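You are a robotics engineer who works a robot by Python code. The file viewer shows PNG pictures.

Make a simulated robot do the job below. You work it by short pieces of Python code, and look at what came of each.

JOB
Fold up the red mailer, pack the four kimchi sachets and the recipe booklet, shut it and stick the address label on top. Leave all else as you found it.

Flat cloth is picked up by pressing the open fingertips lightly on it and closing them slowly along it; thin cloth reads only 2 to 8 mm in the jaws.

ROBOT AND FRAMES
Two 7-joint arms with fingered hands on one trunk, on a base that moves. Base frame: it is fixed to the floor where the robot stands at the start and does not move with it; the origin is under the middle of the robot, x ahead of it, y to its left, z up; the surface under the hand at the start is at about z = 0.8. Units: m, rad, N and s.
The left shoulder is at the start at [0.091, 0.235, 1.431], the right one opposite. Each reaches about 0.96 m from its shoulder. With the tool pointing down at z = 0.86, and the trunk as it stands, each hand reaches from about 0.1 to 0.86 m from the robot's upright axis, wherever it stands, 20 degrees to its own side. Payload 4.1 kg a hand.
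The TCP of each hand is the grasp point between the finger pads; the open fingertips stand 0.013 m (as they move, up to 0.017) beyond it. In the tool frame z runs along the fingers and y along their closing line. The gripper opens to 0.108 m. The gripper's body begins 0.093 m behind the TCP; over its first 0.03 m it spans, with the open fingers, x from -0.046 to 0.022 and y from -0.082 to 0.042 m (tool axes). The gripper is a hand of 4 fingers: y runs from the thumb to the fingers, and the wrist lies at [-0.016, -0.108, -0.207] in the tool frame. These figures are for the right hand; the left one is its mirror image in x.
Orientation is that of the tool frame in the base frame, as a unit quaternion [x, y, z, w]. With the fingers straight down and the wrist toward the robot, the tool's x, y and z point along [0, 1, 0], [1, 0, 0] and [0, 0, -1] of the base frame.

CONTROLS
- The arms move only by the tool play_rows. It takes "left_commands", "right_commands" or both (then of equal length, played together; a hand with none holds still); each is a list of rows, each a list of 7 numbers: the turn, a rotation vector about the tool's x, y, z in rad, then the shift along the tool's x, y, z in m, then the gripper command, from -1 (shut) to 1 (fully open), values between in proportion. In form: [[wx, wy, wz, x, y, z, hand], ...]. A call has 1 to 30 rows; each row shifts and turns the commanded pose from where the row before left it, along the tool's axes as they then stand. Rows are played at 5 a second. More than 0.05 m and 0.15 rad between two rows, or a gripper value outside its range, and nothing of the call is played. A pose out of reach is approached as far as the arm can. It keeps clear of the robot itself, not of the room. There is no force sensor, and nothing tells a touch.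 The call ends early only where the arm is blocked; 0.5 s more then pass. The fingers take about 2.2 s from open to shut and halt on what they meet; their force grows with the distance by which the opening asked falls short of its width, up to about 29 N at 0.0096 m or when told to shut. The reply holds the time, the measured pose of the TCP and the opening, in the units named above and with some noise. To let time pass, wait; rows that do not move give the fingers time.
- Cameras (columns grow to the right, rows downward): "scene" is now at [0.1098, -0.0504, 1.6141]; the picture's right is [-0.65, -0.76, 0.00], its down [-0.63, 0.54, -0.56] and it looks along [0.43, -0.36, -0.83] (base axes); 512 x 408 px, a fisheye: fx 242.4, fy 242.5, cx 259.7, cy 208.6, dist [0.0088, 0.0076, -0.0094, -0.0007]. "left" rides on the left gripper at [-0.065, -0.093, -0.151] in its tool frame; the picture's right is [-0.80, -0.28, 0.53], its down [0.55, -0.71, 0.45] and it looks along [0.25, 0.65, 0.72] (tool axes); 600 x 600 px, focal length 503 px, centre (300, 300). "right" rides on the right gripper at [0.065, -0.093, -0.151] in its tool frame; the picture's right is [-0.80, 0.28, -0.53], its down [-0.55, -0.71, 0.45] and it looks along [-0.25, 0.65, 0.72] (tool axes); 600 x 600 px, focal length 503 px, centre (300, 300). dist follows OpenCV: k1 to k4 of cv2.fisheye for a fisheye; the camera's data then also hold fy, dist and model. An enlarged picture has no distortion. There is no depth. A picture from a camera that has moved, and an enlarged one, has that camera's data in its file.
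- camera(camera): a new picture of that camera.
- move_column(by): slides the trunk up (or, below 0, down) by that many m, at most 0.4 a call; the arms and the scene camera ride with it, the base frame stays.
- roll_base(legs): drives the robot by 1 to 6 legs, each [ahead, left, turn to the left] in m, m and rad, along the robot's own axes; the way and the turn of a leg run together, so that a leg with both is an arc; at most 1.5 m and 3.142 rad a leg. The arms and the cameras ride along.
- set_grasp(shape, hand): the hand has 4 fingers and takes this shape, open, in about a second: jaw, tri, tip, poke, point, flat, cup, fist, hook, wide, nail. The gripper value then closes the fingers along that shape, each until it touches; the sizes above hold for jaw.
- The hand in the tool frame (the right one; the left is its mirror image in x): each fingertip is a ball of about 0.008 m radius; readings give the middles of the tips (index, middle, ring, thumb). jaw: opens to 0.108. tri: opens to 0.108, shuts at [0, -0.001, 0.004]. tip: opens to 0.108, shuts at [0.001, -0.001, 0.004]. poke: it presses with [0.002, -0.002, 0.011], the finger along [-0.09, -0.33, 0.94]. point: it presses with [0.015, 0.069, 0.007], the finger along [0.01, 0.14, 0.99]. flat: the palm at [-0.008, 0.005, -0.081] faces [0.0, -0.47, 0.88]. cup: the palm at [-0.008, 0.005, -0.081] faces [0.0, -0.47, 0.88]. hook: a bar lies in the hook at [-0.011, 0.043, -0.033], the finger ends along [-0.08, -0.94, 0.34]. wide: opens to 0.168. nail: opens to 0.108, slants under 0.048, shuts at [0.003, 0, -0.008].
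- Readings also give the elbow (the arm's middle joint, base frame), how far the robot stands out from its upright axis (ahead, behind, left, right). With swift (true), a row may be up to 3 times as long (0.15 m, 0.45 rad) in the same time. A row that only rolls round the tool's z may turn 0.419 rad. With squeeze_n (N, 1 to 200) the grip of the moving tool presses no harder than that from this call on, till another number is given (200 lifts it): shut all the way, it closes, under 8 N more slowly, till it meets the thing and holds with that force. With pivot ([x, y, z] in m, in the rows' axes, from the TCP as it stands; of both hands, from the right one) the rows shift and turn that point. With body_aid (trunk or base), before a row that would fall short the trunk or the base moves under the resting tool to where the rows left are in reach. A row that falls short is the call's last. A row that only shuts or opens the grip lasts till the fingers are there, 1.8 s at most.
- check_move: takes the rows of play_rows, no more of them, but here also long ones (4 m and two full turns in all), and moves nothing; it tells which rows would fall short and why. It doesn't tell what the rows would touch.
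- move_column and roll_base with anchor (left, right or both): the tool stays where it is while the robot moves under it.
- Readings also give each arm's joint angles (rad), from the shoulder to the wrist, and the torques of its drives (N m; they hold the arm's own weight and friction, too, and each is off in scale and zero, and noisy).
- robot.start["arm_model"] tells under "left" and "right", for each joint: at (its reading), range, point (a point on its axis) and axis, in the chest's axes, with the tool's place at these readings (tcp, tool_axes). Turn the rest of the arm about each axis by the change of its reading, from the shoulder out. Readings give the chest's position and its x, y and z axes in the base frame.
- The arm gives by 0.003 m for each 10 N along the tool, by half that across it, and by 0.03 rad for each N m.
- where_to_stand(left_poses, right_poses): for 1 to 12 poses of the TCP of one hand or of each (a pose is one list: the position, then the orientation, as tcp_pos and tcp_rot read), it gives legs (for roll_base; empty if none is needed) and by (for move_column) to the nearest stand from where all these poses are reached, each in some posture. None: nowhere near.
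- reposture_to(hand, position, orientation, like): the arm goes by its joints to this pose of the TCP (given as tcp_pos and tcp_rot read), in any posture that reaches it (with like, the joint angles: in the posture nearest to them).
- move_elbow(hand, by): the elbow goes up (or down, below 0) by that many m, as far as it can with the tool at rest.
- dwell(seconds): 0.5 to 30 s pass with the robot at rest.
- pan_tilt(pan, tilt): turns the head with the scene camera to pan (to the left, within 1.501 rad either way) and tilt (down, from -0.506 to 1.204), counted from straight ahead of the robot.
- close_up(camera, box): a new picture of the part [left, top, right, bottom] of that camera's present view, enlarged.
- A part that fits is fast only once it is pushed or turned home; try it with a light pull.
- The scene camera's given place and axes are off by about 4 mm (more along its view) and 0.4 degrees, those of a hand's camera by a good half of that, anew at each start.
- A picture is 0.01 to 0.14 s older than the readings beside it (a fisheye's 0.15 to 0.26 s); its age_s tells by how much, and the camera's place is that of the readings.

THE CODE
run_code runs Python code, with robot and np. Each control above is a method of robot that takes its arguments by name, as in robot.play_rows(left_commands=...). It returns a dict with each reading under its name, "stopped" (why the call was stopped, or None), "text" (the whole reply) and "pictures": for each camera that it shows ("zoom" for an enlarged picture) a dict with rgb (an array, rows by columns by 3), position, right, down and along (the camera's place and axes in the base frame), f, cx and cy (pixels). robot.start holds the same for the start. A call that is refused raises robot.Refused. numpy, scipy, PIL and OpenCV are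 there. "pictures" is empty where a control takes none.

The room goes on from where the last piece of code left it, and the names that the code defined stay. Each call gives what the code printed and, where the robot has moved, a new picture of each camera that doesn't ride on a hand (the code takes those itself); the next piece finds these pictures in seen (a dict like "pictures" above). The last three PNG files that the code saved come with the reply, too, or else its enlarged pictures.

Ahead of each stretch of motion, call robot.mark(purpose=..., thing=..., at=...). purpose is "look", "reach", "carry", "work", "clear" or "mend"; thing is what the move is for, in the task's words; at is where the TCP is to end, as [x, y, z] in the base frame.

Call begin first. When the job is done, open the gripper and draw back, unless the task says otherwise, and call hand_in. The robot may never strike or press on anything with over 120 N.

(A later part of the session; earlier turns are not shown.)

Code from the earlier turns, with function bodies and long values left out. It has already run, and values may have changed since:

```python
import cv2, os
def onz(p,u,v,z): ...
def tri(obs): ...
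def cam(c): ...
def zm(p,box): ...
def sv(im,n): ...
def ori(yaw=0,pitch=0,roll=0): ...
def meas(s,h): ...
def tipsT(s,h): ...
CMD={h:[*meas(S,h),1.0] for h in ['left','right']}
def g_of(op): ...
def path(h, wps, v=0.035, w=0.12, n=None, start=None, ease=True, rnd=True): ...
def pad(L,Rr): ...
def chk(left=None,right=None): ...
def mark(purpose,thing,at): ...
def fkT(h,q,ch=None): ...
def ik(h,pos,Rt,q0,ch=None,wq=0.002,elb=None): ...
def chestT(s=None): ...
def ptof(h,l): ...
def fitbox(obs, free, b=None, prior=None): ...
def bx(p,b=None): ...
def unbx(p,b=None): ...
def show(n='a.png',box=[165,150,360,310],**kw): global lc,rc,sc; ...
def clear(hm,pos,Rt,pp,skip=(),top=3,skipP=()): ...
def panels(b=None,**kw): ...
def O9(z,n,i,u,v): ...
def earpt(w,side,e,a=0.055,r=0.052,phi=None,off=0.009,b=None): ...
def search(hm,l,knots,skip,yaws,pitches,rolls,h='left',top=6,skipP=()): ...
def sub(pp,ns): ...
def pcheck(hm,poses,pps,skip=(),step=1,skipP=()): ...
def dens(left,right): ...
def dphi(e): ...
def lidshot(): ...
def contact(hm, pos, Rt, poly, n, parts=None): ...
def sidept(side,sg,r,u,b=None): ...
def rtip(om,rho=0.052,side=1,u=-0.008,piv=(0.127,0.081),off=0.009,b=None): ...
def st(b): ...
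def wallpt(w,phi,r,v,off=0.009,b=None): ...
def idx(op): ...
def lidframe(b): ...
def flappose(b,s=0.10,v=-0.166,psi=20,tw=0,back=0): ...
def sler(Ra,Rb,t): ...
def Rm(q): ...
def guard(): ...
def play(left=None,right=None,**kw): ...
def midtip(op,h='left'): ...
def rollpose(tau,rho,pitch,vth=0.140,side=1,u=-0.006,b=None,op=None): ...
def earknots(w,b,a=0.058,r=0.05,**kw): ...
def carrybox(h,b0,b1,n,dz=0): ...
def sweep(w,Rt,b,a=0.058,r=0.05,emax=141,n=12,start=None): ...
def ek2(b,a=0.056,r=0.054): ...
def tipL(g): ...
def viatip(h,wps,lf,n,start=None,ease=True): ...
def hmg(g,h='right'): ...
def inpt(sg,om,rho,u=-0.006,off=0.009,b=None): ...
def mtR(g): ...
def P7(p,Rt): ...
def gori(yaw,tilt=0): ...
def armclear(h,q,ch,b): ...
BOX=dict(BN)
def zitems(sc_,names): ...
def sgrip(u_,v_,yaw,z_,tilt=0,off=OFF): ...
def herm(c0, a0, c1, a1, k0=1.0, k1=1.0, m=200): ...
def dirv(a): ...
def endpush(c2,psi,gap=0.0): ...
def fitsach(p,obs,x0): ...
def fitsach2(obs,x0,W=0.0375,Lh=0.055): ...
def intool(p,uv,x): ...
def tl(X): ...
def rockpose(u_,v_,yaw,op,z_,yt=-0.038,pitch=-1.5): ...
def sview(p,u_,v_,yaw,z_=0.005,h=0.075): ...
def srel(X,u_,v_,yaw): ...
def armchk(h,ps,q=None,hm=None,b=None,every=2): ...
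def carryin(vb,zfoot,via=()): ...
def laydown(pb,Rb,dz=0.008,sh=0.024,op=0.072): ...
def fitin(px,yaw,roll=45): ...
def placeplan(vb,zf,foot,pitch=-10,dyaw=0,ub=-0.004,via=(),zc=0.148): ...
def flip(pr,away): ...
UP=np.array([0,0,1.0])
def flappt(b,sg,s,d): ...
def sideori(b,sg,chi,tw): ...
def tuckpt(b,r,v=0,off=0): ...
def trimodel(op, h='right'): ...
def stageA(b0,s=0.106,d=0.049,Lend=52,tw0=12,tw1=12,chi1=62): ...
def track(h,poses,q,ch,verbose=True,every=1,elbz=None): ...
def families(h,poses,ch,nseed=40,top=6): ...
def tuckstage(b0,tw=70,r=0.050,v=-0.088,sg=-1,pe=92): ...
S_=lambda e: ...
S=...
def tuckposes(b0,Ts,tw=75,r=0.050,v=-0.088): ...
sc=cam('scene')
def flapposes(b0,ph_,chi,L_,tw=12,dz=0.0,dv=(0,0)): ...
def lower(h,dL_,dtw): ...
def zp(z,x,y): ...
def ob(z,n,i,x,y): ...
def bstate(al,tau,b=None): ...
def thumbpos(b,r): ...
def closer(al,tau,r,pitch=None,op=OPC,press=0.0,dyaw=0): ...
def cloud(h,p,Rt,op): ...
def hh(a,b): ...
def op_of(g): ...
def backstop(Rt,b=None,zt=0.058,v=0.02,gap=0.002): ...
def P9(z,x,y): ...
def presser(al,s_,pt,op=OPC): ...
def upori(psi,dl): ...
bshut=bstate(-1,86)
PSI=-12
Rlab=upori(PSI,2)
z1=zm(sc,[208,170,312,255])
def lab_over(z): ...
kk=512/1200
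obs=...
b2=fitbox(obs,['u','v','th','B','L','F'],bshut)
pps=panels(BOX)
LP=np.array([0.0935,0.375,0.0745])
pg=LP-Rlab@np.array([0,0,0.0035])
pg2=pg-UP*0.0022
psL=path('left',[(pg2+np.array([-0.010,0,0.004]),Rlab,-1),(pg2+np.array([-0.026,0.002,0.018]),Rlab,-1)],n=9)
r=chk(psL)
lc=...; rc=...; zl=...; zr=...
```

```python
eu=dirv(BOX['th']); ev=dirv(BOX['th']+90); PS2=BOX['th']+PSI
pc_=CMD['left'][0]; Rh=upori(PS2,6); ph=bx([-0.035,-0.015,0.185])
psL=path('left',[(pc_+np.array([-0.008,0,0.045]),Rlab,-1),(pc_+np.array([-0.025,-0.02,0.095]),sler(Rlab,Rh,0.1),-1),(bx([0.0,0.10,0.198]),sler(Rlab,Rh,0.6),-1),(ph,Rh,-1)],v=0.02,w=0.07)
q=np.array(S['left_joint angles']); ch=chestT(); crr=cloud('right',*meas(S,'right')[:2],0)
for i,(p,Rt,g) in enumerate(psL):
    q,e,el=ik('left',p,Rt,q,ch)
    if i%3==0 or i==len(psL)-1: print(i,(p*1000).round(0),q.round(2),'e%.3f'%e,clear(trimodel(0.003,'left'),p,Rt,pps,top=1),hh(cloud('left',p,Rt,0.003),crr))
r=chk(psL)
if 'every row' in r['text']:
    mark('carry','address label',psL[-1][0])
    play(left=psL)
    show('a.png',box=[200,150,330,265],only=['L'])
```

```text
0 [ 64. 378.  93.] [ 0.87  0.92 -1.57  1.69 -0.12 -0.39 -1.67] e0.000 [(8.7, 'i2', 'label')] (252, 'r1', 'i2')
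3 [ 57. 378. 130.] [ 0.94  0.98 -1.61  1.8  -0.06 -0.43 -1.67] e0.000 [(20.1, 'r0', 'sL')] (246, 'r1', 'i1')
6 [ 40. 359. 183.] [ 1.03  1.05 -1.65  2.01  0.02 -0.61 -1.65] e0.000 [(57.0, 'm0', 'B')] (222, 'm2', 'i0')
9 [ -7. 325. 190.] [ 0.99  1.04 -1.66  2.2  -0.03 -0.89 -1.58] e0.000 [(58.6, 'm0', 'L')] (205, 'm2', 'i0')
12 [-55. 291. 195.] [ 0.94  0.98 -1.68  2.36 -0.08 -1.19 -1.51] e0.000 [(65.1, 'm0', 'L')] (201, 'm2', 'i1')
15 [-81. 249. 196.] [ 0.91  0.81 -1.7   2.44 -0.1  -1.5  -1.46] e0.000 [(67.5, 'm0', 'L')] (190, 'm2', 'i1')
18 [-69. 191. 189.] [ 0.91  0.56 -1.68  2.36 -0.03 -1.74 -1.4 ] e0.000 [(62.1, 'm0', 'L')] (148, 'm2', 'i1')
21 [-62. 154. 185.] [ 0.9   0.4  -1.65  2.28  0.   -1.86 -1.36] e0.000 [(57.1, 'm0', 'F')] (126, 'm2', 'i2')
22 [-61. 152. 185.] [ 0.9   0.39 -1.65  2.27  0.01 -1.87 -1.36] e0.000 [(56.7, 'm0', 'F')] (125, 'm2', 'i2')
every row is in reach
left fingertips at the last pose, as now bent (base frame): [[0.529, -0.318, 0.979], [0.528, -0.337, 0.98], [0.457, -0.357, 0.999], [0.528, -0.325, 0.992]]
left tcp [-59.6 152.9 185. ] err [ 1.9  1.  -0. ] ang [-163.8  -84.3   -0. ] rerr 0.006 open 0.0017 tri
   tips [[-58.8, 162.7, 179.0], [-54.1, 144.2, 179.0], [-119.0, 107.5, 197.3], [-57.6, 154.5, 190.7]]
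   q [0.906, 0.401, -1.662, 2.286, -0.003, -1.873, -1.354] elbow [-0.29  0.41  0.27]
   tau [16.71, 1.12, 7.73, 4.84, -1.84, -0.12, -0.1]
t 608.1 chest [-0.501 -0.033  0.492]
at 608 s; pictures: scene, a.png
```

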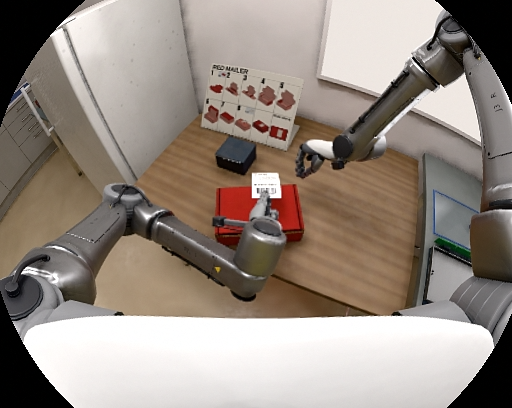

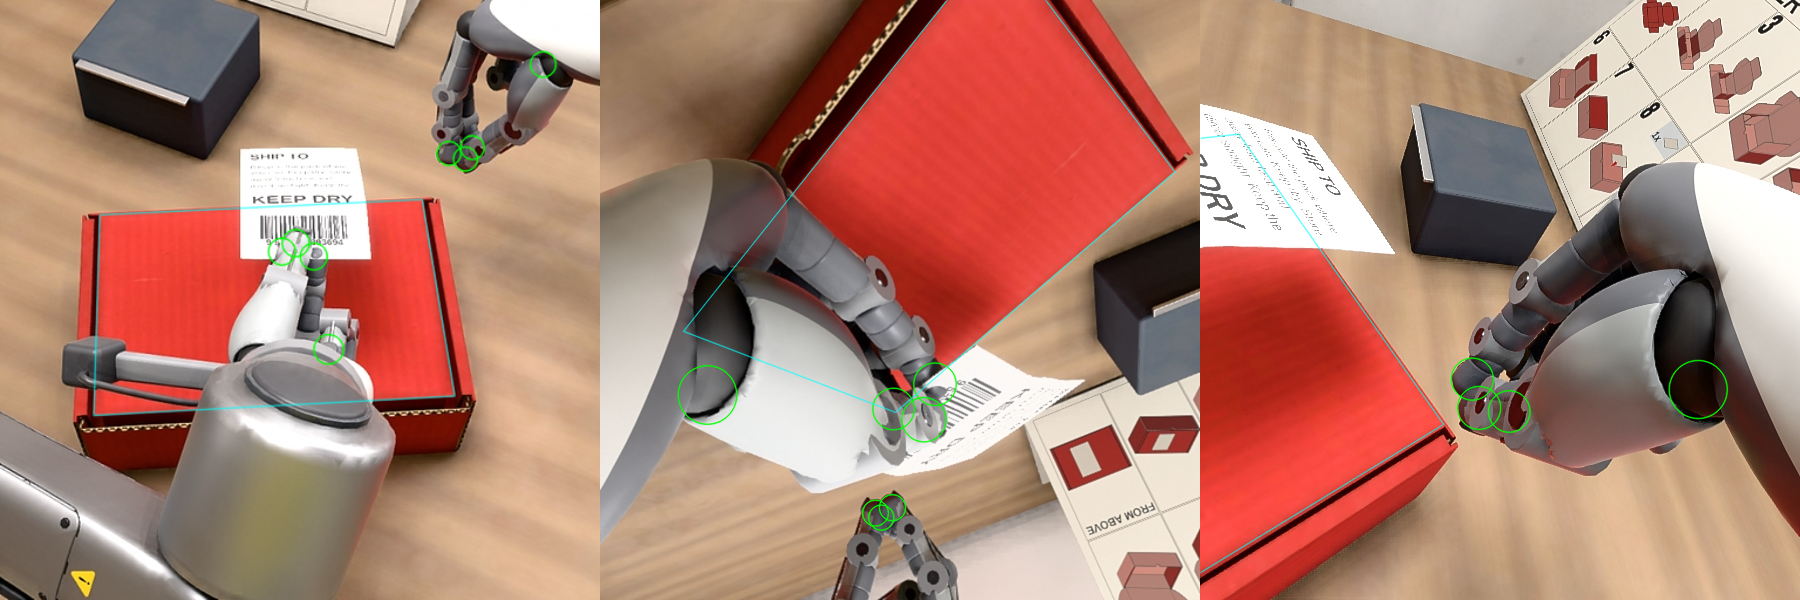

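```python
z1=zm(sc,[242,163,292,213]); zl=zm(lc,[260,290,500,530]); zr=zm(rc,[0,80,210,290])
sv(np.hstack([cv2.resize(z['rgb'],(900,900),interpolation=cv2.INTER_CUBIC) for z in (z1,zl)]),'a.png'); sv(cv2.resize(zr['rgb'],(900,900)),'b.png')
```

```text
at 608 s; pictures: a.png, b.png
```

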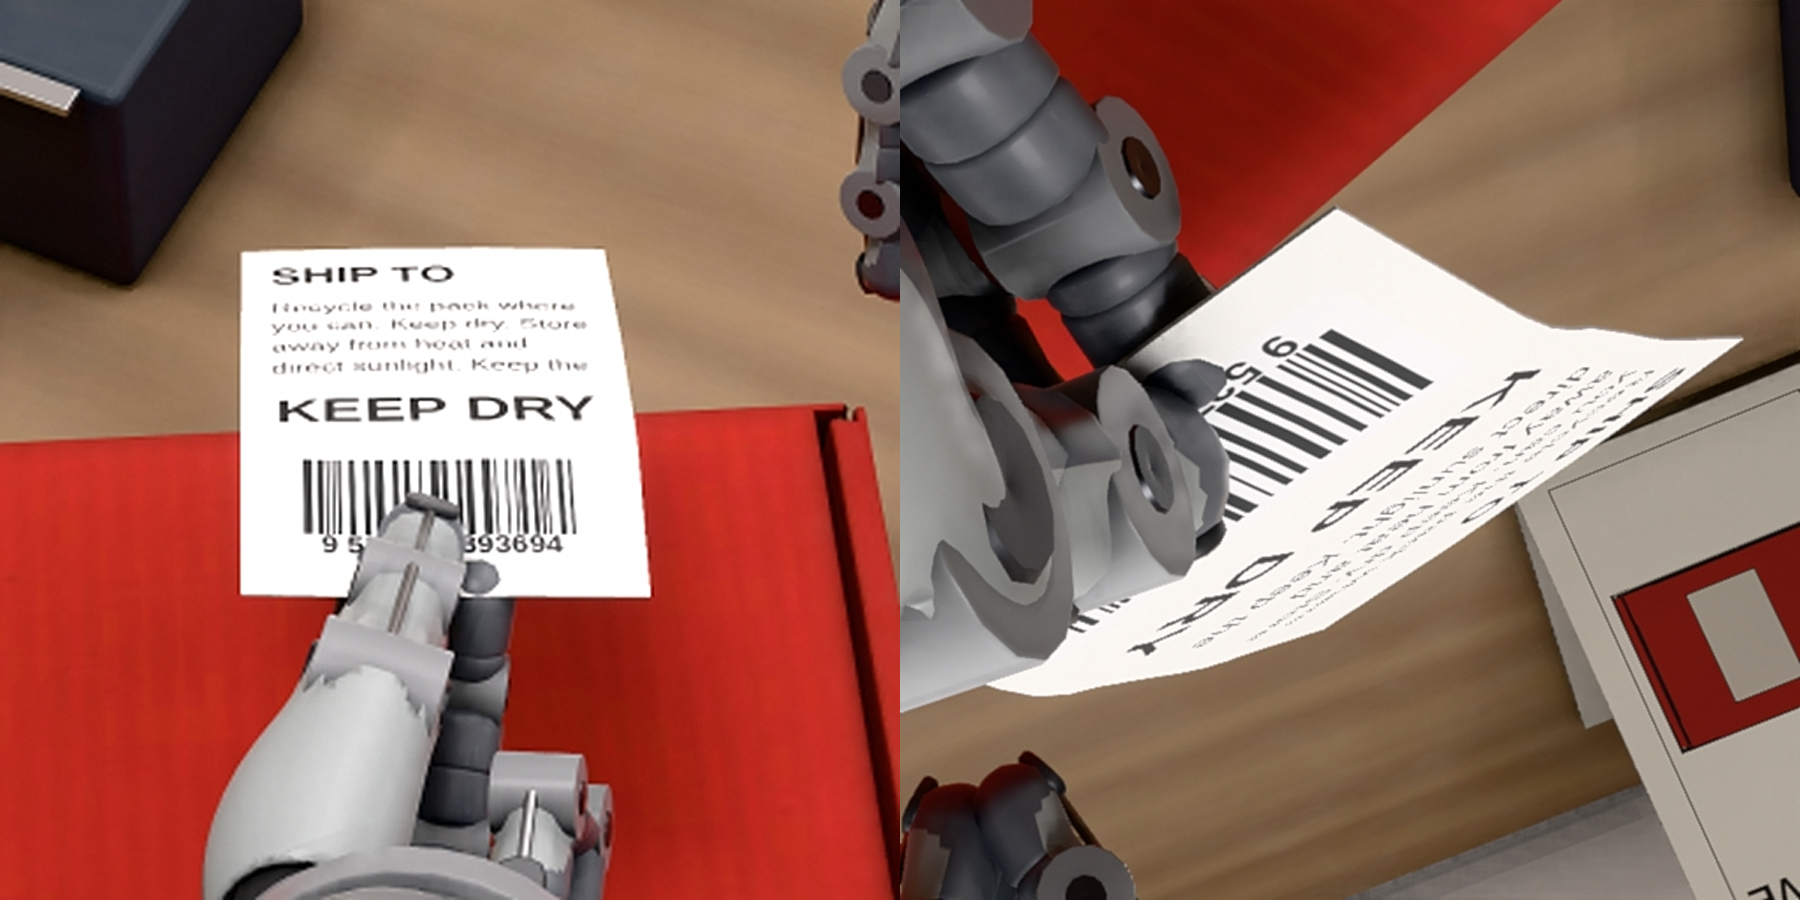

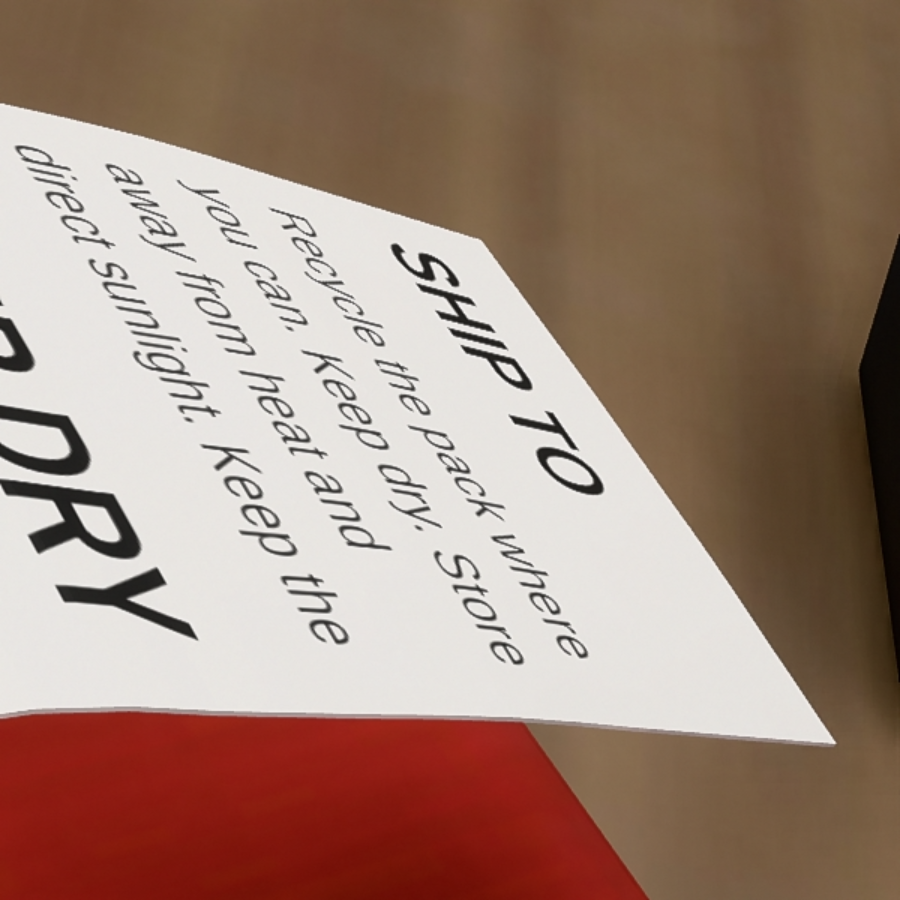

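```python
cs={'bl':[P9(z1,241,252),P9(zl,843,338),P9(zr,482,240)],'br':[P9(z1,605,248),P9(zl,422,631),P9(zr,835,743)],'fl':[P9(z1,240,594),P9(zl,437,208)]}
LH={}
for k_,o_ in cs.items():
    X,res=tri(o_); LH[k_]=X; print(k_,(unbx(X)*1000).round(1),np.round(res,4))
print('fr',(unbx(onz(*P9(z1,651,597),LH['fl'][2]))*1000).round(1))
print('tcp',unbx(meas(S,'left')[0]),unbx(tipsT(S,'left')))
print(unbx(panels(BOX)['L']).round(4))
```

```text
bl [ 72.   15.  156.9] [0.0012 0.0011 0.0006]
br [ 69.2 -61.7 156.1] [0.0012 0.0009 0.0007]
fl [-33.6  18.2 182.9] [0.0001 0.0001]
fr [-39.  -58.5 182.9]
tcp [-0.03285686 -0.01506681  0.185     ] [[-0.02757091 -0.0067904   0.1790368 ]
 [-0.03218231 -0.02533528  0.17898639]
 [-0.10669787 -0.02680223  0.1973412 ]
 [-0.0303256  -0.01459173  0.1906936 ]]
[[ 0.0832  0.1173  0.0805]
 [-0.0767  0.1173  0.0767]
 [-0.0767 -0.1173  0.0767]
 [ 0.0832 -0.1173  0.0805]]
at 608 s; pictures: none, as the robot has not moved
```

```python
PS3=PS2+2.0; VL=-0.0155
def labpose(u_,z_,dl): Rt=upori(PS3,dl); return (bx([u_,VL,z_])-Rt@np.array([0,0,0.0035]),Rt,-1)
wl=[labpose(-0.034,0.158,12),labpose(-0.035,0.134,21),labpose(-0.039,0.121,28),labpose(-0.0415,0.113,34)]
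psL=path('left',wl,v=0.010,w=0.05)
p_,R_t=meas(S,'right')[:2]; mid=(tipsT(S,'right')[1]-p_)@R_t
Rp=ori(BOX['th']+40,6,9)
def lidz(u_): return 0.082-(0.0832-u_)*(0.0038/0.16)
tl=(tipsT(S,'right')-p_)@R_t; print((tl@Rp.T)[[0,1,3]].round(4))
low=(tl@Rp.T)[[0,1,3]]; zlow=low[:,2].min(); cen=low.mean(0); cen[2]=0
def presspose(u_,v_,hgt): return (bx([u_,v_,lidz(u_)+0.0005+0.008+hgt])-cen-UP*zlow,Rp,-1)
pr=presspose(0.043,-0.021,0.022)
psR=path('right',[(pr[0]+UP*0.03-ev*0.04,sler(CMD['right'][1],Rp,0.7),-1),pr],n=len(psL)+2)
psL2,psR2=pad(psL,psR)
q=np.array(S['left_joint angles'])
for i in list(range(0,len(psL2),3))+[len(psL2)-1]:
    p,Rt,g=psL2[i]; q,e,el=ik('left',p,Rt,q,ch); print(i,(unbx(p)*1000).round(0),q.round(2),'e%.3f'%e,clear(trimodel(0.003,'left'),p,Rt,pps,top=2),hh(cloud('left',p,Rt,0.003),cloud('right',psR2[i][0],psR2[i][1],0)))
r=chk(psL,psR)
```

```text
[[-0.0062  0.0096 -0.0018]
 [ 0.0095 -0.0008 -0.0044]
 [-0.0038 -0.0015 -0.003 ]]
0 [-35. -15. 183.] [ 0.9   0.39 -1.65  2.27  0.02 -1.87 -1.35] e0.000 [(54.8, 'm0', 'F'), (56.7, 'm0', 'L')] (123, 'm2', 'i2')
3 [-37. -15. 158.] [ 0.87  0.38 -1.61  2.24  0.11 -1.86 -1.35] e0.000 [(33.8, 'm0', 'F'), (36.9, 'm0', 'L')] (103, 'm2', 'i2')
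6 [-38. -15. 136.] [ 0.86  0.39 -1.54  2.23  0.27 -1.82 -1.39] e0.000 [(19.3, 'm0', 'F'), (23.9, 'm1', 'L')] (80, 't2', 'i2')
9 [-42. -15. 122.] [ 0.85  0.38 -1.46  2.21  0.44 -1.81 -1.42] e0.000 [(12.8, 'm1', 'F'), (16.2, 'm1', 'L')] (56, 'wrist', 'cam')
12 [-44. -15. 115.] [ 0.85  0.38 -1.4   2.2   0.55 -1.81 -1.44] e0.000 [(10.3, 'm1', 'F'), (12.2, 'm1', 'L')] (28, 'wrist', 'cam')
14 [-44. -15. 115.] [ 0.85  0.38 -1.4   2.2   0.55 -1.81 -1.44] e0.000 [(10.3, 'm1', 'F'), (12.2, 'm1', 'L')] (24, 'wrist', 'cam')
every row is in reach
left fingertips at the last pose, as now bent (base frame): [[0.516, -0.32, 0.91], [0.517, -0.339, 0.91], [0.463, -0.36, 0.96], [0.522, -0.328, 0.921]]
right fingertips at the last pose, as now bent (base frame): [[0.599, -0.305, 0.916], [0.612, -0.32, 0.914], [0.625, -0.349, 0.983], [0.599, -0.317, 0.915]]
at 608 s; pictures: scene
```

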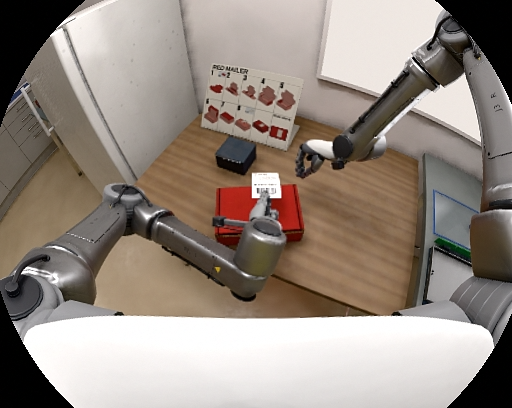

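```python
qLf=q.copy(); cLf=cloud('left',psL[-1][0],psL[-1][1],0.003); qR=np.array(S['right_joint angles'])
def armcloud(h,q):
    p,Rt,pts_=fkT(h,q,ch); X=np.concatenate([np.linspace(pts_[3],pts_[5],10),pts_[5][None]]); return X,np.full(len(X),0.06),np.array(['arm']*len(X))
for dy,pt,rl in [(40,6,9),(40,0,20),(50,4,18),(60,8,15),(60,5,22),(70,10,15),(50,0,25)]:
    Rp=ori(BOX['th']+dy,pt,rl); low=(tl@Rp.T)[[0,1,3]]; zlow=low[:,2].min(); cen=low[low[:,2].argmin()].copy(); cen[2]=0
    pr=presspose(0.043,-0.021,0.0); q2,e,el=ik('right',pr[0],Rp,qR,ch); c2=cloud('right',pr[0],Rp,0)
    print(dy,pt,rl,(low[:,2]*1000).round(1),q2.round(2),'e%.3f'%e,hh(cLf,c2),hh(armcloud('left',qLf),c2),hh(cLf,armcloud('right',q2)),hh(armcloud('left',qLf),armcloud('right',q2))[0])
```

```text
40 6 9 [-1.8 -4.4 -3. ] [ 1.91  0.34 -2.49  1.97  2.78  0.64 -0.24] e0.000 (20, 'wrist', 'cam') (34, 'arm', 'cam') (59, 'wrist', 'arm') 55
40 0 20 [-0.6 -6.3 -2.1] [ 1.82  0.5  -2.38  1.9   2.52  0.34 -0.05] e0.000 (46, 't2', 't1') (59, 'arm', 'cam') (101, 'wrist', 'arm') 98
50 4 18 [-0.5 -5.9 -2.4] [ 1.76  0.56 -2.34  1.9   2.32  0.3  -0.09] e0.000 (49, 't2', 't1') (69, 'arm', 'cam') (112, 'wrist', 'arm') 110
60 8 15 [-0.6 -5.2 -2.7] [ 1.7   0.62 -2.3   1.9   2.06  0.27 -0.08] e0.000 (52, 't2', 't1') (83, 'arm', 'cam') (123, 'wrist', 'arm') 122
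60 5 22 [ 0.2 -6.4 -2.2] [ 1.79  0.48 -2.57  1.82  1.6   0.51  0.55] e0.000 (55, 't2', 't1') (98, 'arm', 'cam') (144, 'wrist', 'arm') 136
70 10 15 [-0.3 -5.2 -2.8] [ 1.78  0.49 -2.57  1.83  1.58  0.55  0.35] e0.000 (54, 't2', 'i2') (106, 'arm', 'cam') (143, 'wrist', 'arm') 136
50 0 25 [ 0.2 -7.  -1.8] [ 1.78  0.51 -2.5   1.84  1.72  0.39  0.59] e0.000 (52, 't2', 't1') (89, 'arm', 'cam') (138, 'wrist', 'arm') 132
at 608 s; pictures: none, as the robot has not moved
```

```python
Rp=ori(BOX['th']+50,4,18); low=(tl@Rp.T)[[0,1,3]]; zlow=low[:,2].min(); cen=low[low[:,2].argmin()].copy(); cen[2]=0
pr=presspose(0.045,-0.021,0.022)
psR=path('right',[(pr[0]+UP*0.03-ev*0.04,sler(CMD['right'][1],Rp,0.7),-1),pr],n=len(psL)+2)
r=chk(psL,psR)
if 'every row' in r['text']:
    mark('carry','address label',psL[-1][0])
    play(left=psL,right=psR)
    show('a.png',box=[215,150,315,250],only=['L'])
    sv(np.hstack([cv2.resize(lc['rgb'],(900,900)),cv2.resize(rc['rgb'],(900,900))]),'b.png')
```

```text
every row is in reach
left fingertips at the last pose, as now bent (base frame): [[0.516, -0.32, 0.91], [0.517, -0.339, 0.91], [0.463, -0.36, 0.96], [0.522, -0.328, 0.921]]
right fingertips at the last pose, as now bent (base frame): [[0.591, -0.302, 0.919], [0.605, -0.314, 0.914], [0.634, -0.343, 0.978], [0.592, -0.314, 0.917]]
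left tcp [-69.9 149.1 115.6] err [-0.2  1.6  0.6] ang [-161.6  -56.1   -0. ] rerr 0.003 open 0.0012 tri
   tips [[-72.5, 158.2, 109.9], [-67.2, 139.6, 109.0], [-114.2, 105.9, 159.4], [-65.0, 152.1, 120.1]]
   q [0.845, 0.387, -1.407, 2.217, 0.545, -1.813, -1.438] elbow [-0.3   0.41  0.26]
   tau [17.52, 0.61, 8.0, 4.86, -1.55, 0.06, -0.14]
right tcp [  4.6 182.4 117.7] err [ 1.5 -1.3  0.2] ang [78.3  3.8 17.9] rerr 0.004 open 0.0 tri
   tips [[-3.4, 190.8, 117.1], [13.3, 183.3, 111.8], [49.0, 162.8, 176.5], [1.3, 181.2, 114.9]]
   q [1.826, 0.578, -2.342, 1.939, 2.346, 0.29, -0.082] elbow [ 0.03 -0.1   0.61]
   tau [21.77, 7.06, 4.5, -0.35, -0.37, 0.8, -0.02]
t 611.6 chest [-0.5   -0.034  0.492]
at 612 s; pictures: scene, a.png, b.png
```

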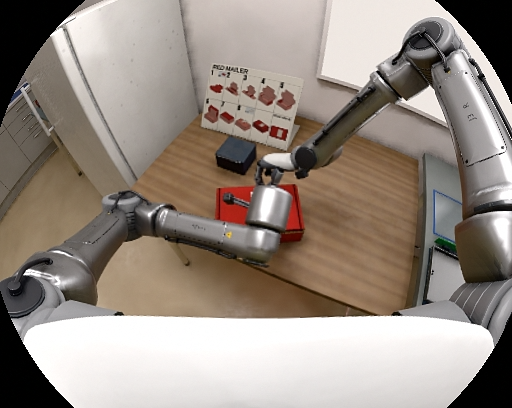

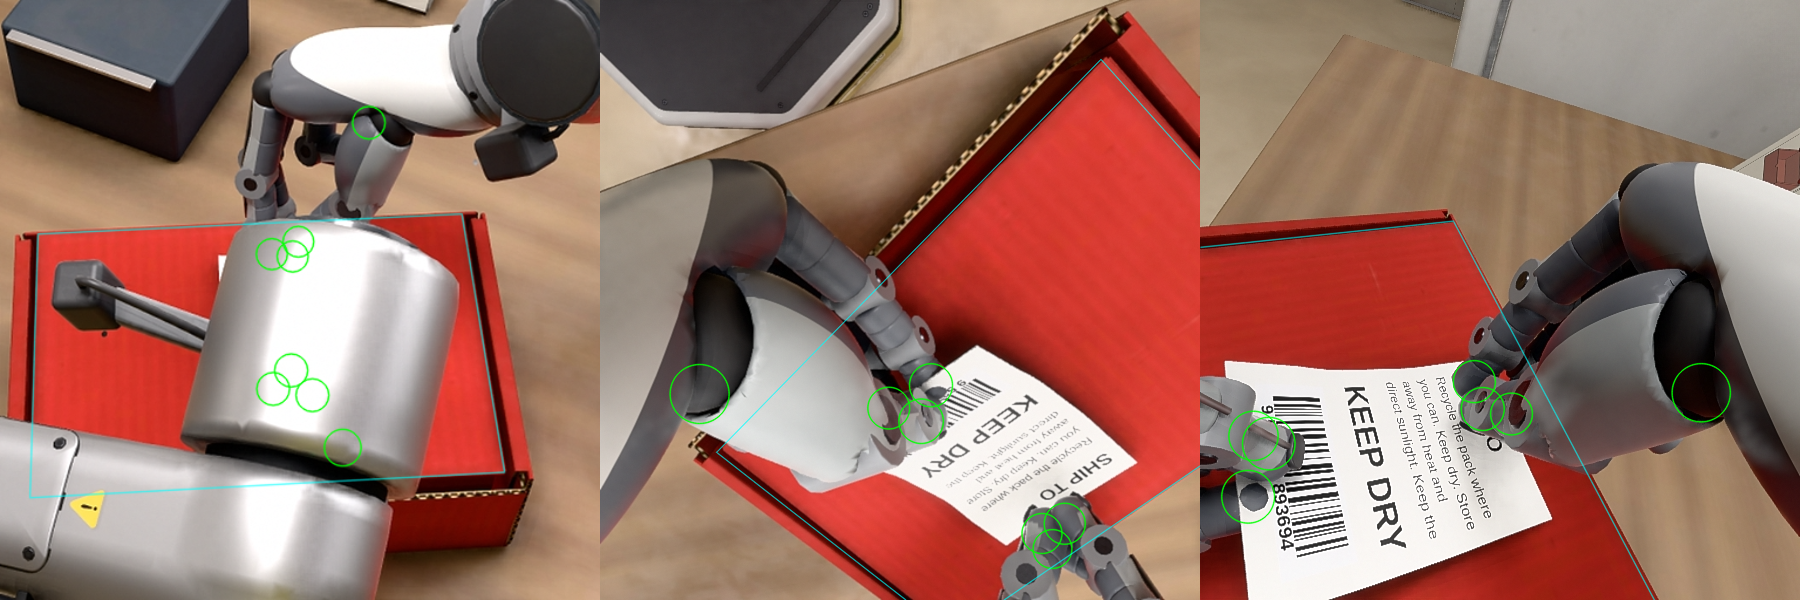

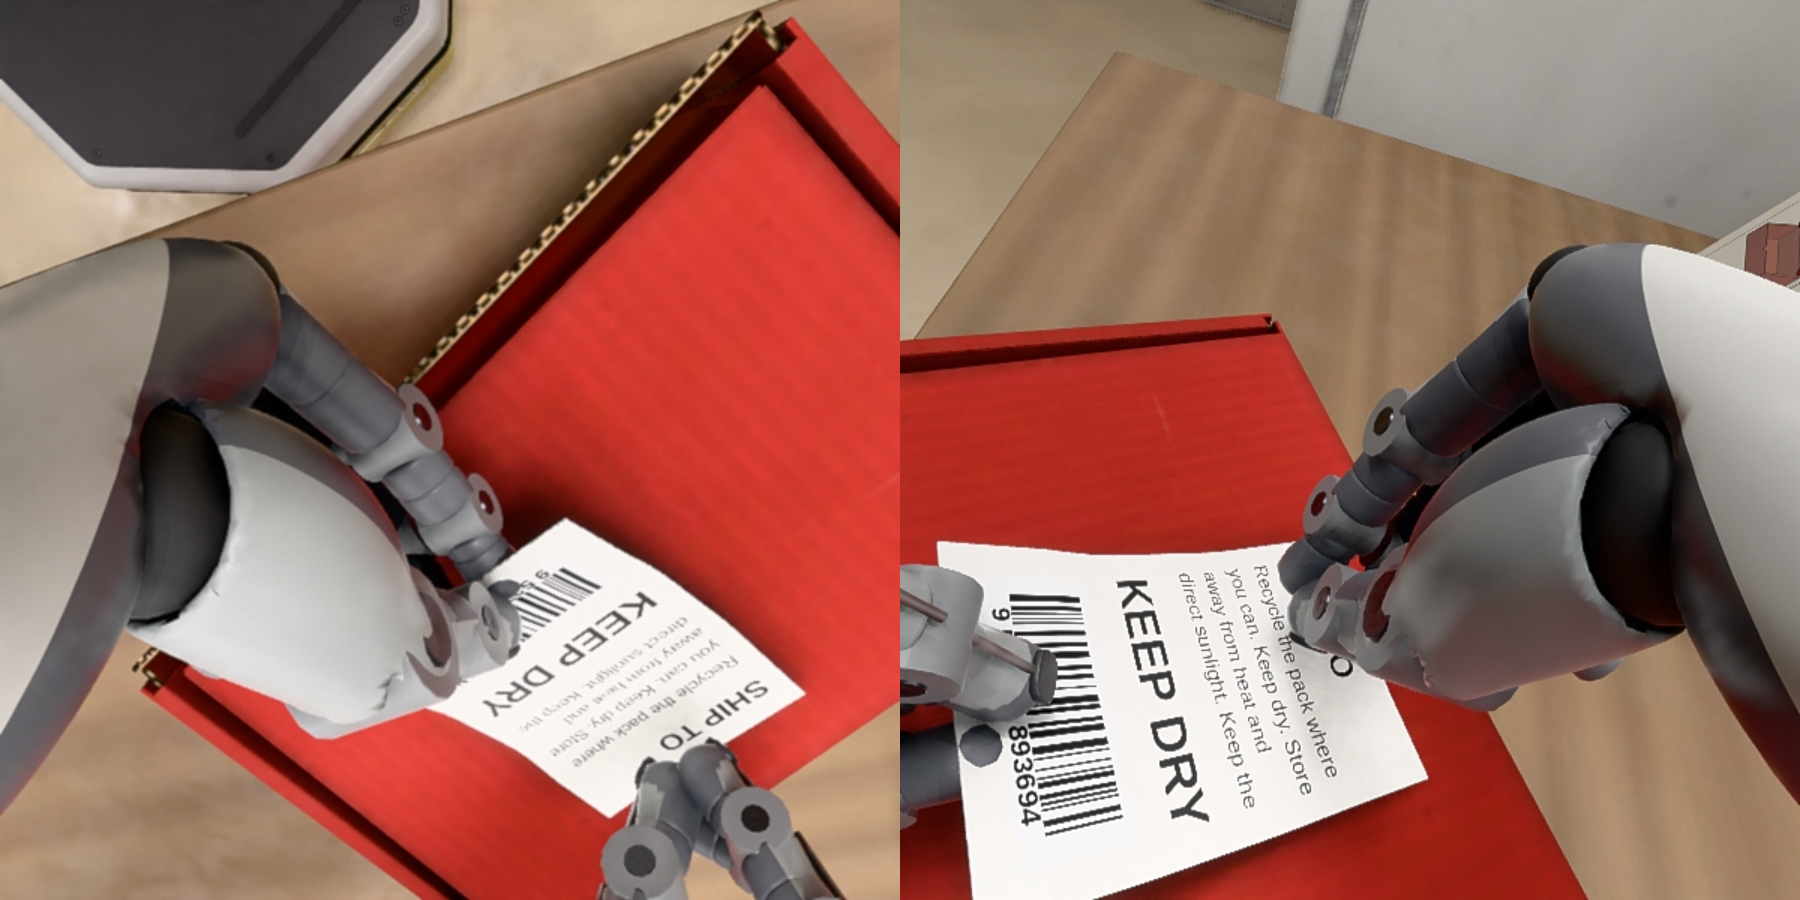

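```python
for nm,o_ in {'bl L':P9(lc,805,694),'br L':P9(lc,606,818),'br R':P9(rc,528,777)}.items(): print(nm,(unbx(onz(*o_,0.082))*1000).round(1))
X,res=tri([P9(lc,606,818),P9(rc,528,777)]); print('br',(unbx(X)*1000).round(1),res)
X,res=tri([P9(lc,566,518),P9(rc,38,541)]); print('fl',(unbx(X)*1000).round(1),res)
for nm,o_,z_ in [('lid fl',P9(lc,762,86),0.078),('lid fr',P9(lc,186,668),0.078),('lid bl R',P9(rc,378,334),0.082)]: print(nm,(unbx(onz(*o_,z_))*1000).round(1))
print(unbx(tipsT(S,'right')))
```

```text
bl L [61.2 21.3 82. ]
br L [ 55.5 -53.6  82. ]
br R [ 57.6 -57.9  82. ]
br [ 60.4 -57.1  76.3] [9.136781026530697e-05, 9.136781026527932e-05]
fl [-45.4  21.1 118.8] [0.0007859751845662478, 0.0007859751845662874]
lid fl [-75.6 119.   78. ]
lid fr [ -76.8 -110.1   78. ]
lid bl R [ 80.9 114.6  82. ]
[[ 0.03453759 -0.00841315  0.11712707]
 [ 0.04566564 -0.02289791  0.11183385]
 [ 0.06742631 -0.05788947  0.17654647]
 [ 0.03412315 -0.01904379  0.1148582 ]]
at 612 s; pictures: none, as the robot has not moved
```

```python
tau0=np.array(S['right_joint torques']) if 'right_joint torques' in S else None
pr1=presspose(0.044,-0.020,-0.0045)
psR=path('right',[presspose(0.044,-0.020,0.004),pr1],n=7)+[pr1]*3
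mark('work','address label',pr1[0])
play(right=psR)
print(unbx(tipsT(S,'right')),lidz(0.044))
lc=cam('left'); rc=cam('right')
sv(np.hstack([cv2.resize(zm(lc,[270,300,570,600])['rgb'],(900,900)),cv2.resize(zm(rc,[0,240,360,600])['rgb'],(900,900))]),'b.png')
```

```text
right tcp [  1.9 184.1  93.9] err [ 0.1 -0.1  3. ] ang [78.5  3.9 17.9] rerr 0.003 open 0.0 tri
   tips [[-6.1, 192.4, 93.3], [11.6, 184.2, 89.0], [46.3, 164.5, 152.7], [-1.4, 181.6, 92.1]]
   q [1.777, 0.543, -2.351, 1.902, 2.342, 0.318, -0.094] elbow [ 0.04 -0.1   0.59]
   tau [19.48, 5.82, 1.58, -0.88, -0.11, 0.1, -0.17]
t 614.4 chest [-0.501 -0.033  0.492]
[[ 0.03293799 -0.00565536  0.09334595]
 [ 0.04460057 -0.02129961  0.08899149]
 [ 0.065842   -0.05519685  0.15270255]
 [ 0.03198606 -0.01748377  0.09211617]] 0.081069
at 614 s; pictures: scene, b.png
```

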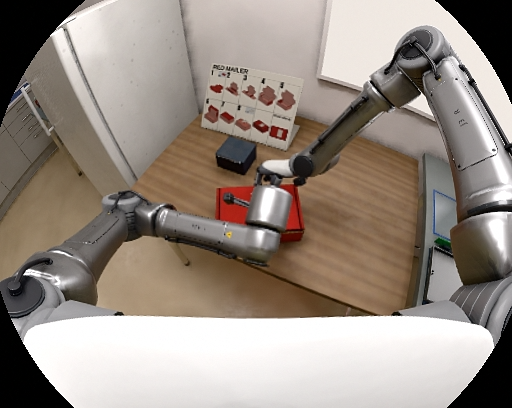

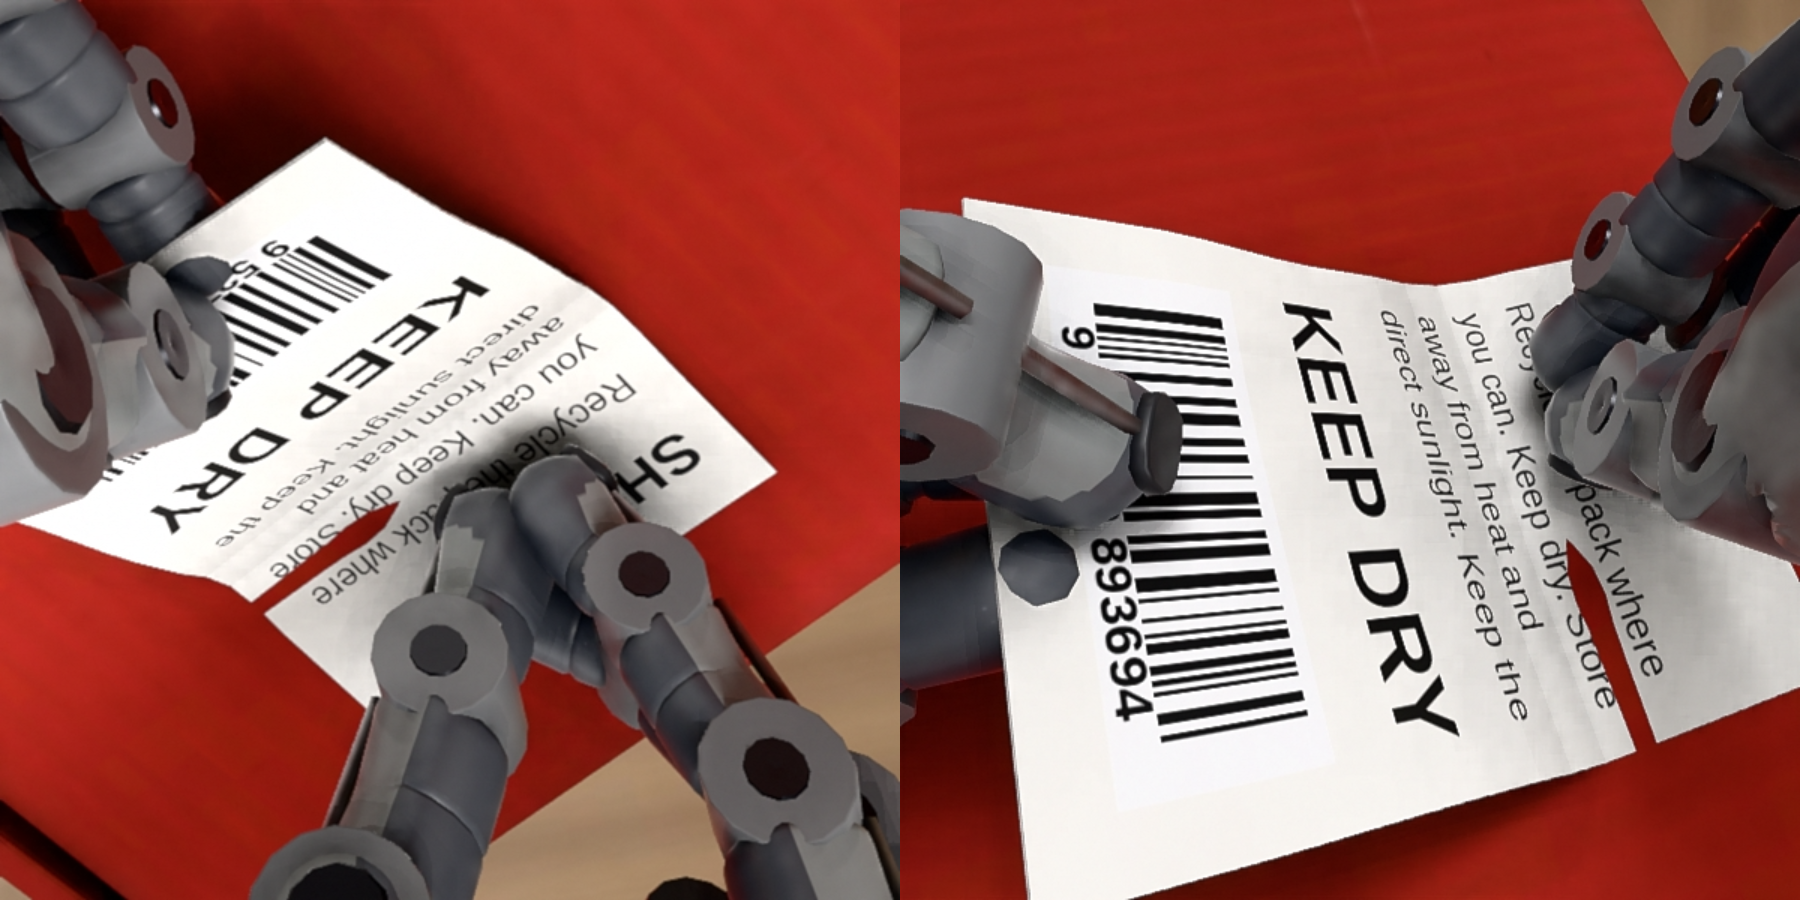

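```python
pl_,Rl_,_=CMD['left']; zl_=Rl_[:,2]
l1=path('left',[(pl_+UP*0.002,Rl_,g_of(0.014))],n=3,ease=False)
Rend=upori(PS3-14,28)
l2=path('left',[(pl_+UP*0.002-zl_*0.016,Rl_,g_of(0.016)),(pl_-zl_*0.05+UP*0.004,Rl_,g_of(0.025)),(bx([-0.11,0.07,0.175]),sler(Rl_,Rend,0.4),g_of(0.06)),(bx([-0.09,0.23,0.20]),Rend,1.0)],v=0.022,w=0.08,start=l1[-1])
psL=l1+l2; q=np.array(S['left_joint angles']); crr=cloud('right',*meas(S,'right')[:2],0)
for i,(p,Rt,g) in enumerate(psL):
    q,e,el=ik('left',p,Rt,q,ch)
    if i<7 or i%3==0 or i==len(psL)-1: print(i,(unbx(p)*1000).round(0),q.round(2),'e%.3f'%e,clear(trimodel(op_of(g),'left'),p,Rt,pps,top=1),hh(cloud('left',p,Rt,op_of(g)),crr))
r=chk(psL)
```

```text
0 [-44. -15. 116.] [ 0.85  0.38 -1.4   2.2   0.55 -1.81 -1.44] e0.000 [(10.6, 'm1', 'F')] (49, 't2', 't1')
1 [-44. -15. 116.] [ 0.85  0.38 -1.4   2.2   0.55 -1.81 -1.44] e0.000 [(10.1, 'm1', 'F')] (48, 't2', 't1')
2 [-44. -15. 117.] [ 0.85  0.38 -1.4   2.2   0.56 -1.81 -1.44] e0.000 [(9.5, 'm1', 'F')] (47, 't2', 't1')
3 [-47. -14. 119.] [ 0.85  0.38 -1.4   2.21  0.56 -1.82 -1.44] e0.000 [(11.3, 'm1', 'F')] (50, 't2', 't1')
4 [-56. -13. 125.] [ 0.85  0.38 -1.4   2.25  0.56 -1.85 -1.42] e0.000 [(16.2, 'm1', 'F')] (58, 't2', 't0')
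5 [-71. -10. 136.] [ 0.84  0.37 -1.4   2.3   0.56 -1.9  -1.39] e0.000 [(26.6, 'm1', 'F')] (69, 't2', 't0')
6 [-86.  -5. 148.] [ 0.84  0.36 -1.4   2.36  0.57 -1.95 -1.36] e0.000 [(40.3, 'm2', 'F')] (83, 't2', 't0')
9 [-105.   53.  169.] [ 0.73  0.47 -1.37  2.51  0.47 -2.01 -1.49] e0.013 [(56.0, 'i2', 'F')] (126, 't2', 'cam')
12 [-105.  114.  182.] [-0.15 -0.14 -0.75  2.51 -0.42 -2.01 -3.  ] e0.019 [(60.9, 'i2', 'F')] (167, 't2', 'palm')
15 [-97. 177. 192.] [-0.09 -0.03 -0.64  2.51 -0.34 -2.01 -3.  ] e0.042 [(78.7, 'm2', 'F')] (206, 't2', 'i0')
18 [-90. 226. 199.] [-0.05  0.09 -0.51  2.51 -0.19 -2.01 -3.  ] e0.064 [(114.3, 'm2', 'sL')] (243, 't2', 'i0')
19 [-90. 230. 200.] [-0.05  0.1  -0.5   2.51 -0.17 -2.01 -3.  ] e0.066 [(117.3, 'm2', 'sL')] (246, 't2', 'i0')
left hand would fall short: row 10, 11, 12, 13, 14, 15, 16, 17, 18, 19 (row 10: joint 4, 6 at its end (1 is at the shoulder); short by 0.018 m and 0.017 rad; the last pose is in reach with the trunk moved by -0.05 m; with body_aid the robot looks for a place from which the rows are in reach)
left fingertips at the last pose, as now bent (base frame): [[0.416, -0.094, 0.995], [0.411, -0.113, 0.995], [0.349, -0.119, 1.04], [0.418, -0.103, 1.007]]
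at 614 s; pictures: scene
```

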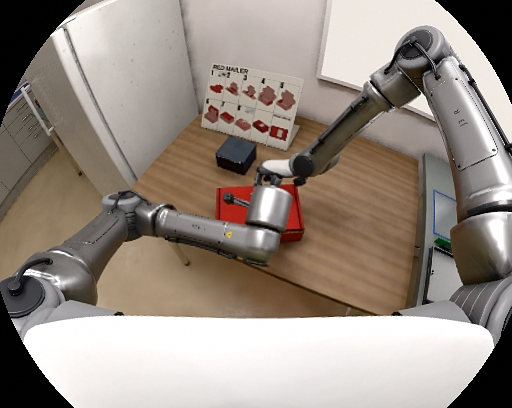

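```python
Rend=upori(-6,16)
l2=path('left',[(pl_+UP*0.002-zl_*0.016,Rl_,g_of(0.016)),(pl_-zl_*0.036+UP*0.004+ev*0.006,Rl_,g_of(0.022)),(bx([-0.078,0.06,0.158]),sler(Rl_,Rend,0.35),g_of(0.045)),(bx([-0.06,0.16,0.172]),sler(Rl_,Rend,0.75),g_of(0.08)),(bx([-0.04,0.26,0.18]),Rend,1.0)],v=0.022,w=0.08,start=l1[-1])
psL=l1+l2; q=np.array(S['left_joint angles']); cm=[]
for i,(p,Rt,g) in enumerate(psL):
    q,e,el=ik('left',p,Rt,q,ch); c_=clear(trimodel(op_of(g),'left'),p,Rt,pps,top=1); cm.append(c_[0][0])
    if i%3==0 or i==len(psL)-1: print(i,(unbx(p)*1000).round(0),q.round(2),'e%.3f'%e,c_,hh(cloud('left',p,Rt,op_of(g)),crr))
r=chk(psL)
if 'every row' in r['text'] and min(cm)>6:
    mark('clear','address label',psL[-1][0])
    play(left=psL)
    sc=cam('scene'); rc=cam('right')
    sv(np.hstack([cv2.resize(zm(sc,[225,170,305,250])['rgb'],(900,900),interpolation=cv2.INTER_CUBIC),cv2.resize(zm(rc,[0,240,360,600])['rgb'],(900,900))]),'b.png')
```

```text
0 [-44. -15. 116.] [ 0.85  0.38 -1.4   2.2   0.55 -1.81 -1.44] e0.000 [(10.6, 'm1', 'F')] (49, 't2', 't1')
3 [-47. -14. 119.] [ 0.85  0.38 -1.4   2.21  0.56 -1.82 -1.44] e0.000 [(11.3, 'm1', 'F')] (50, 't2', 't1')
6 [-75.  13. 144.] [ 0.83  0.44 -1.42  2.38  0.52 -1.89 -1.41] e0.000 [(32.5, 'm2', 'F')] (84, 't2', 't0')
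9 [-75.  76. 160.] [ 0.37  0.45 -1.11  2.51  0.16 -1.95 -2.06] e0.000 [(38.1, 'm2', 'F')] (124, 't2', 'i0')
12 [-63. 141. 169.] [-0.06  0.06 -0.58  2.51 -0.08 -1.91 -3.  ] e0.010 [(37.1, 'm2', 'sL')] (160, 't2', 'i0')
15 [-51. 205. 176.] [-0.07  0.32 -0.4   2.51  0.24 -1.71 -3.  ] e0.033 [(77.8, 'm2', 'aL')] (208, 't2', 'i0')
18 [-41. 256. 180.] [-0.15  0.68 -0.24  2.51  0.62 -1.38 -3.  ] e0.028 [(113.6, 'm2', 'table')] (252, 't2', 'i0')
19 [-40. 260. 180.] [ 0.91  1.53 -1.85  2.51 -0.1  -0.71 -1.69] e0.001 [(113.6, 'i2', 'table')] (255, 't2', 'i0')
left hand would fall short: row 13, 14, 15, 16, 17, 18, 19 (row 13: joint 4, 7 at its end (1 is at the shoulder); short by 0.02 m and 0.035 rad; another posture of the arm reaches the last pose; with body_aid the robot looks for a place from which the rows are in reach)
left fingertips at the last pose, as now bent (base frame): [[0.46, -0.054, 0.975], [0.453, -0.071, 0.975], [0.383, -0.064, 1.006], [0.459, -0.062, 0.988]]
at 614 s; pictures: scene
```

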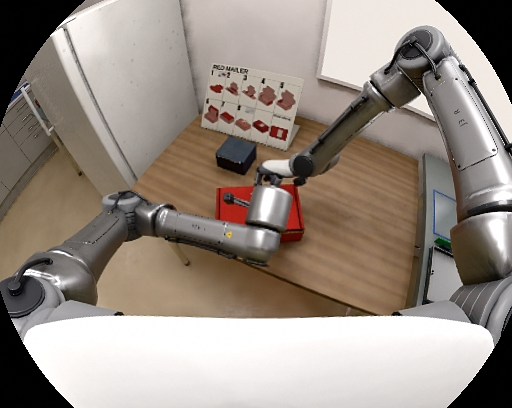

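```python
Rend=upori(-8,10)
l2=path('left',[(pl_+UP*0.002-zl_*0.016,Rl_,g_of(0.016)),(pl_-zl_*0.03+UP*0.004+ev*0.008,Rl_,g_of(0.022)),(bx([-0.055,0.05,0.152]),sler(Rl_,Rend,0.35),g_of(0.04)),(bx([-0.005,0.15,0.172]),sler(Rl_,Rend,0.8),g_of(0.075)),(bx([0.04,0.25,0.18]),Rend,1.0)],v=0.022,w=0.08,start=l1[-1])
psL=l1+l2; q=np.array(S['left_joint angles']); cm=[]
for i,(p,Rt,g) in enumerate(psL):
    q,e,el=ik('left',p,Rt,q,ch); c_=clear(trimodel(op_of(g),'left'),p,Rt,pps,top=1); h_=hh(cloud('left',p,Rt,op_of(g)),crr); cm.append(min(c_[0][0],h_[0]-20))
    if i%2==0 or i==len(psL)-1: print(i,(unbx(p)*1000).round(0),q.round(2),'e%.3f'%e,c_,h_)
r=chk(psL)
if 'every row' in r['text'] and min(cm)>6:
    mark('clear','address label',psL[-1][0])
    play(left=psL)
    sc=cam('scene'); rc=cam('right')
    sv(np.hstack([cv2.resize(zm(sc,[225,170,305,250])['rgb'],(900,900),interpolation=cv2.INTER_CUBIC),cv2.resize(zm(rc,[0,240,360,600])['rgb'],(900,900))]),'b.png')
```

```text
0 [-44. -15. 116.] [ 0.85  0.38 -1.4   2.2   0.55 -1.81 -1.44] e0.000 [(10.6, 'm1', 'F')] (49, 't2', 't1')
2 [-44. -15. 117.] [ 0.85  0.38 -1.4   2.2   0.56 -1.81 -1.44] e0.000 [(9.5, 'm1', 'F')] (47, 't2', 't1')
4 [-56. -13. 125.] [ 0.85  0.38 -1.4   2.24  0.56 -1.85 -1.42] e0.000 [(15.8, 'm1', 'F')] (57, 't2', 't0')
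6 [-65.  14. 141.] [ 0.83  0.46 -1.43  2.36  0.5  -1.85 -1.44] e0.000 [(26.5, 'm1', 'F')] (76, 't2', 't0')
8 [-54.  51. 152.] [ 0.81  0.64 -1.48  2.46  0.35 -1.71 -1.56] e0.000 [(30.6, 'm1', 'F')] (94, 't2', 'i0')
10 [-36.  88. 160.] [ 0.78  0.81 -1.49  2.5   0.26 -1.53 -1.67] e0.000 [(33.0, 'm1', 'L')] (103, 't2', 'i0')
12 [-17. 126. 167.] [ 0.74  0.99 -1.47  2.51  0.19 -1.31 -1.77] e0.000 [(31.5, 'm1', 'aL')] (125, 't2', 'i0')
14 [  1. 164. 173.] [ 0.71  1.16 -1.45  2.48  0.15 -1.08 -1.85] e0.000 [(45.6, 'm1', 'aL')] (153, 'm2', 'i1')
16 [ 19. 202. 176.] [ 0.68  1.29 -1.42  2.43  0.14 -0.87 -1.9 ] e0.000 [(73.1, 'm2', 'aL')] (185, 'm2', 'i0')
18 [ 34. 237. 179.] [ 0.65  1.39 -1.4   2.37  0.14 -0.68 -1.93] e0.000 [(103.6, 'm2', 'aL')] (218, 'm2', 'i0')
20 [ 40. 250. 180.] [ 0.64  1.42 -1.39  2.34  0.13 -0.62 -1.95] e0.000 [(104.3, 'm1', 'table')] (230, 'm2', 'i0')
every row is in reach
left fingertips at the last pose, as now bent (base frame): [[0.541, -0.045, 0.976], [0.533, -0.062, 0.976], [0.461, -0.051, 0.999], [0.538, -0.052, 0.989]]
left tcp [-119.2  419.5  179. ] err [ 2.1 -1.3 -1. ] ang [172.2 -79.7  -0.2] rerr 0.007 open 0.1039 tri
   tips [[-124.5, 430.2, 118.7], [-127.6, 412.1, 116.6], [-179.7, 400.3, 196.4], [-108.0, 410.8, 239.0]]
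   q [0.763, 1.438, -1.538, 2.332, 0.045, -0.592, -1.831] elbow [-0.56  0.6   0.47]
   tau [13.08, 11.56, 8.23, 3.19, -1.26, 0.26, -0.13]
t 620.6 chest [-0.503 -0.032  0.493]
at 621 s; pictures: scene, b.png
```

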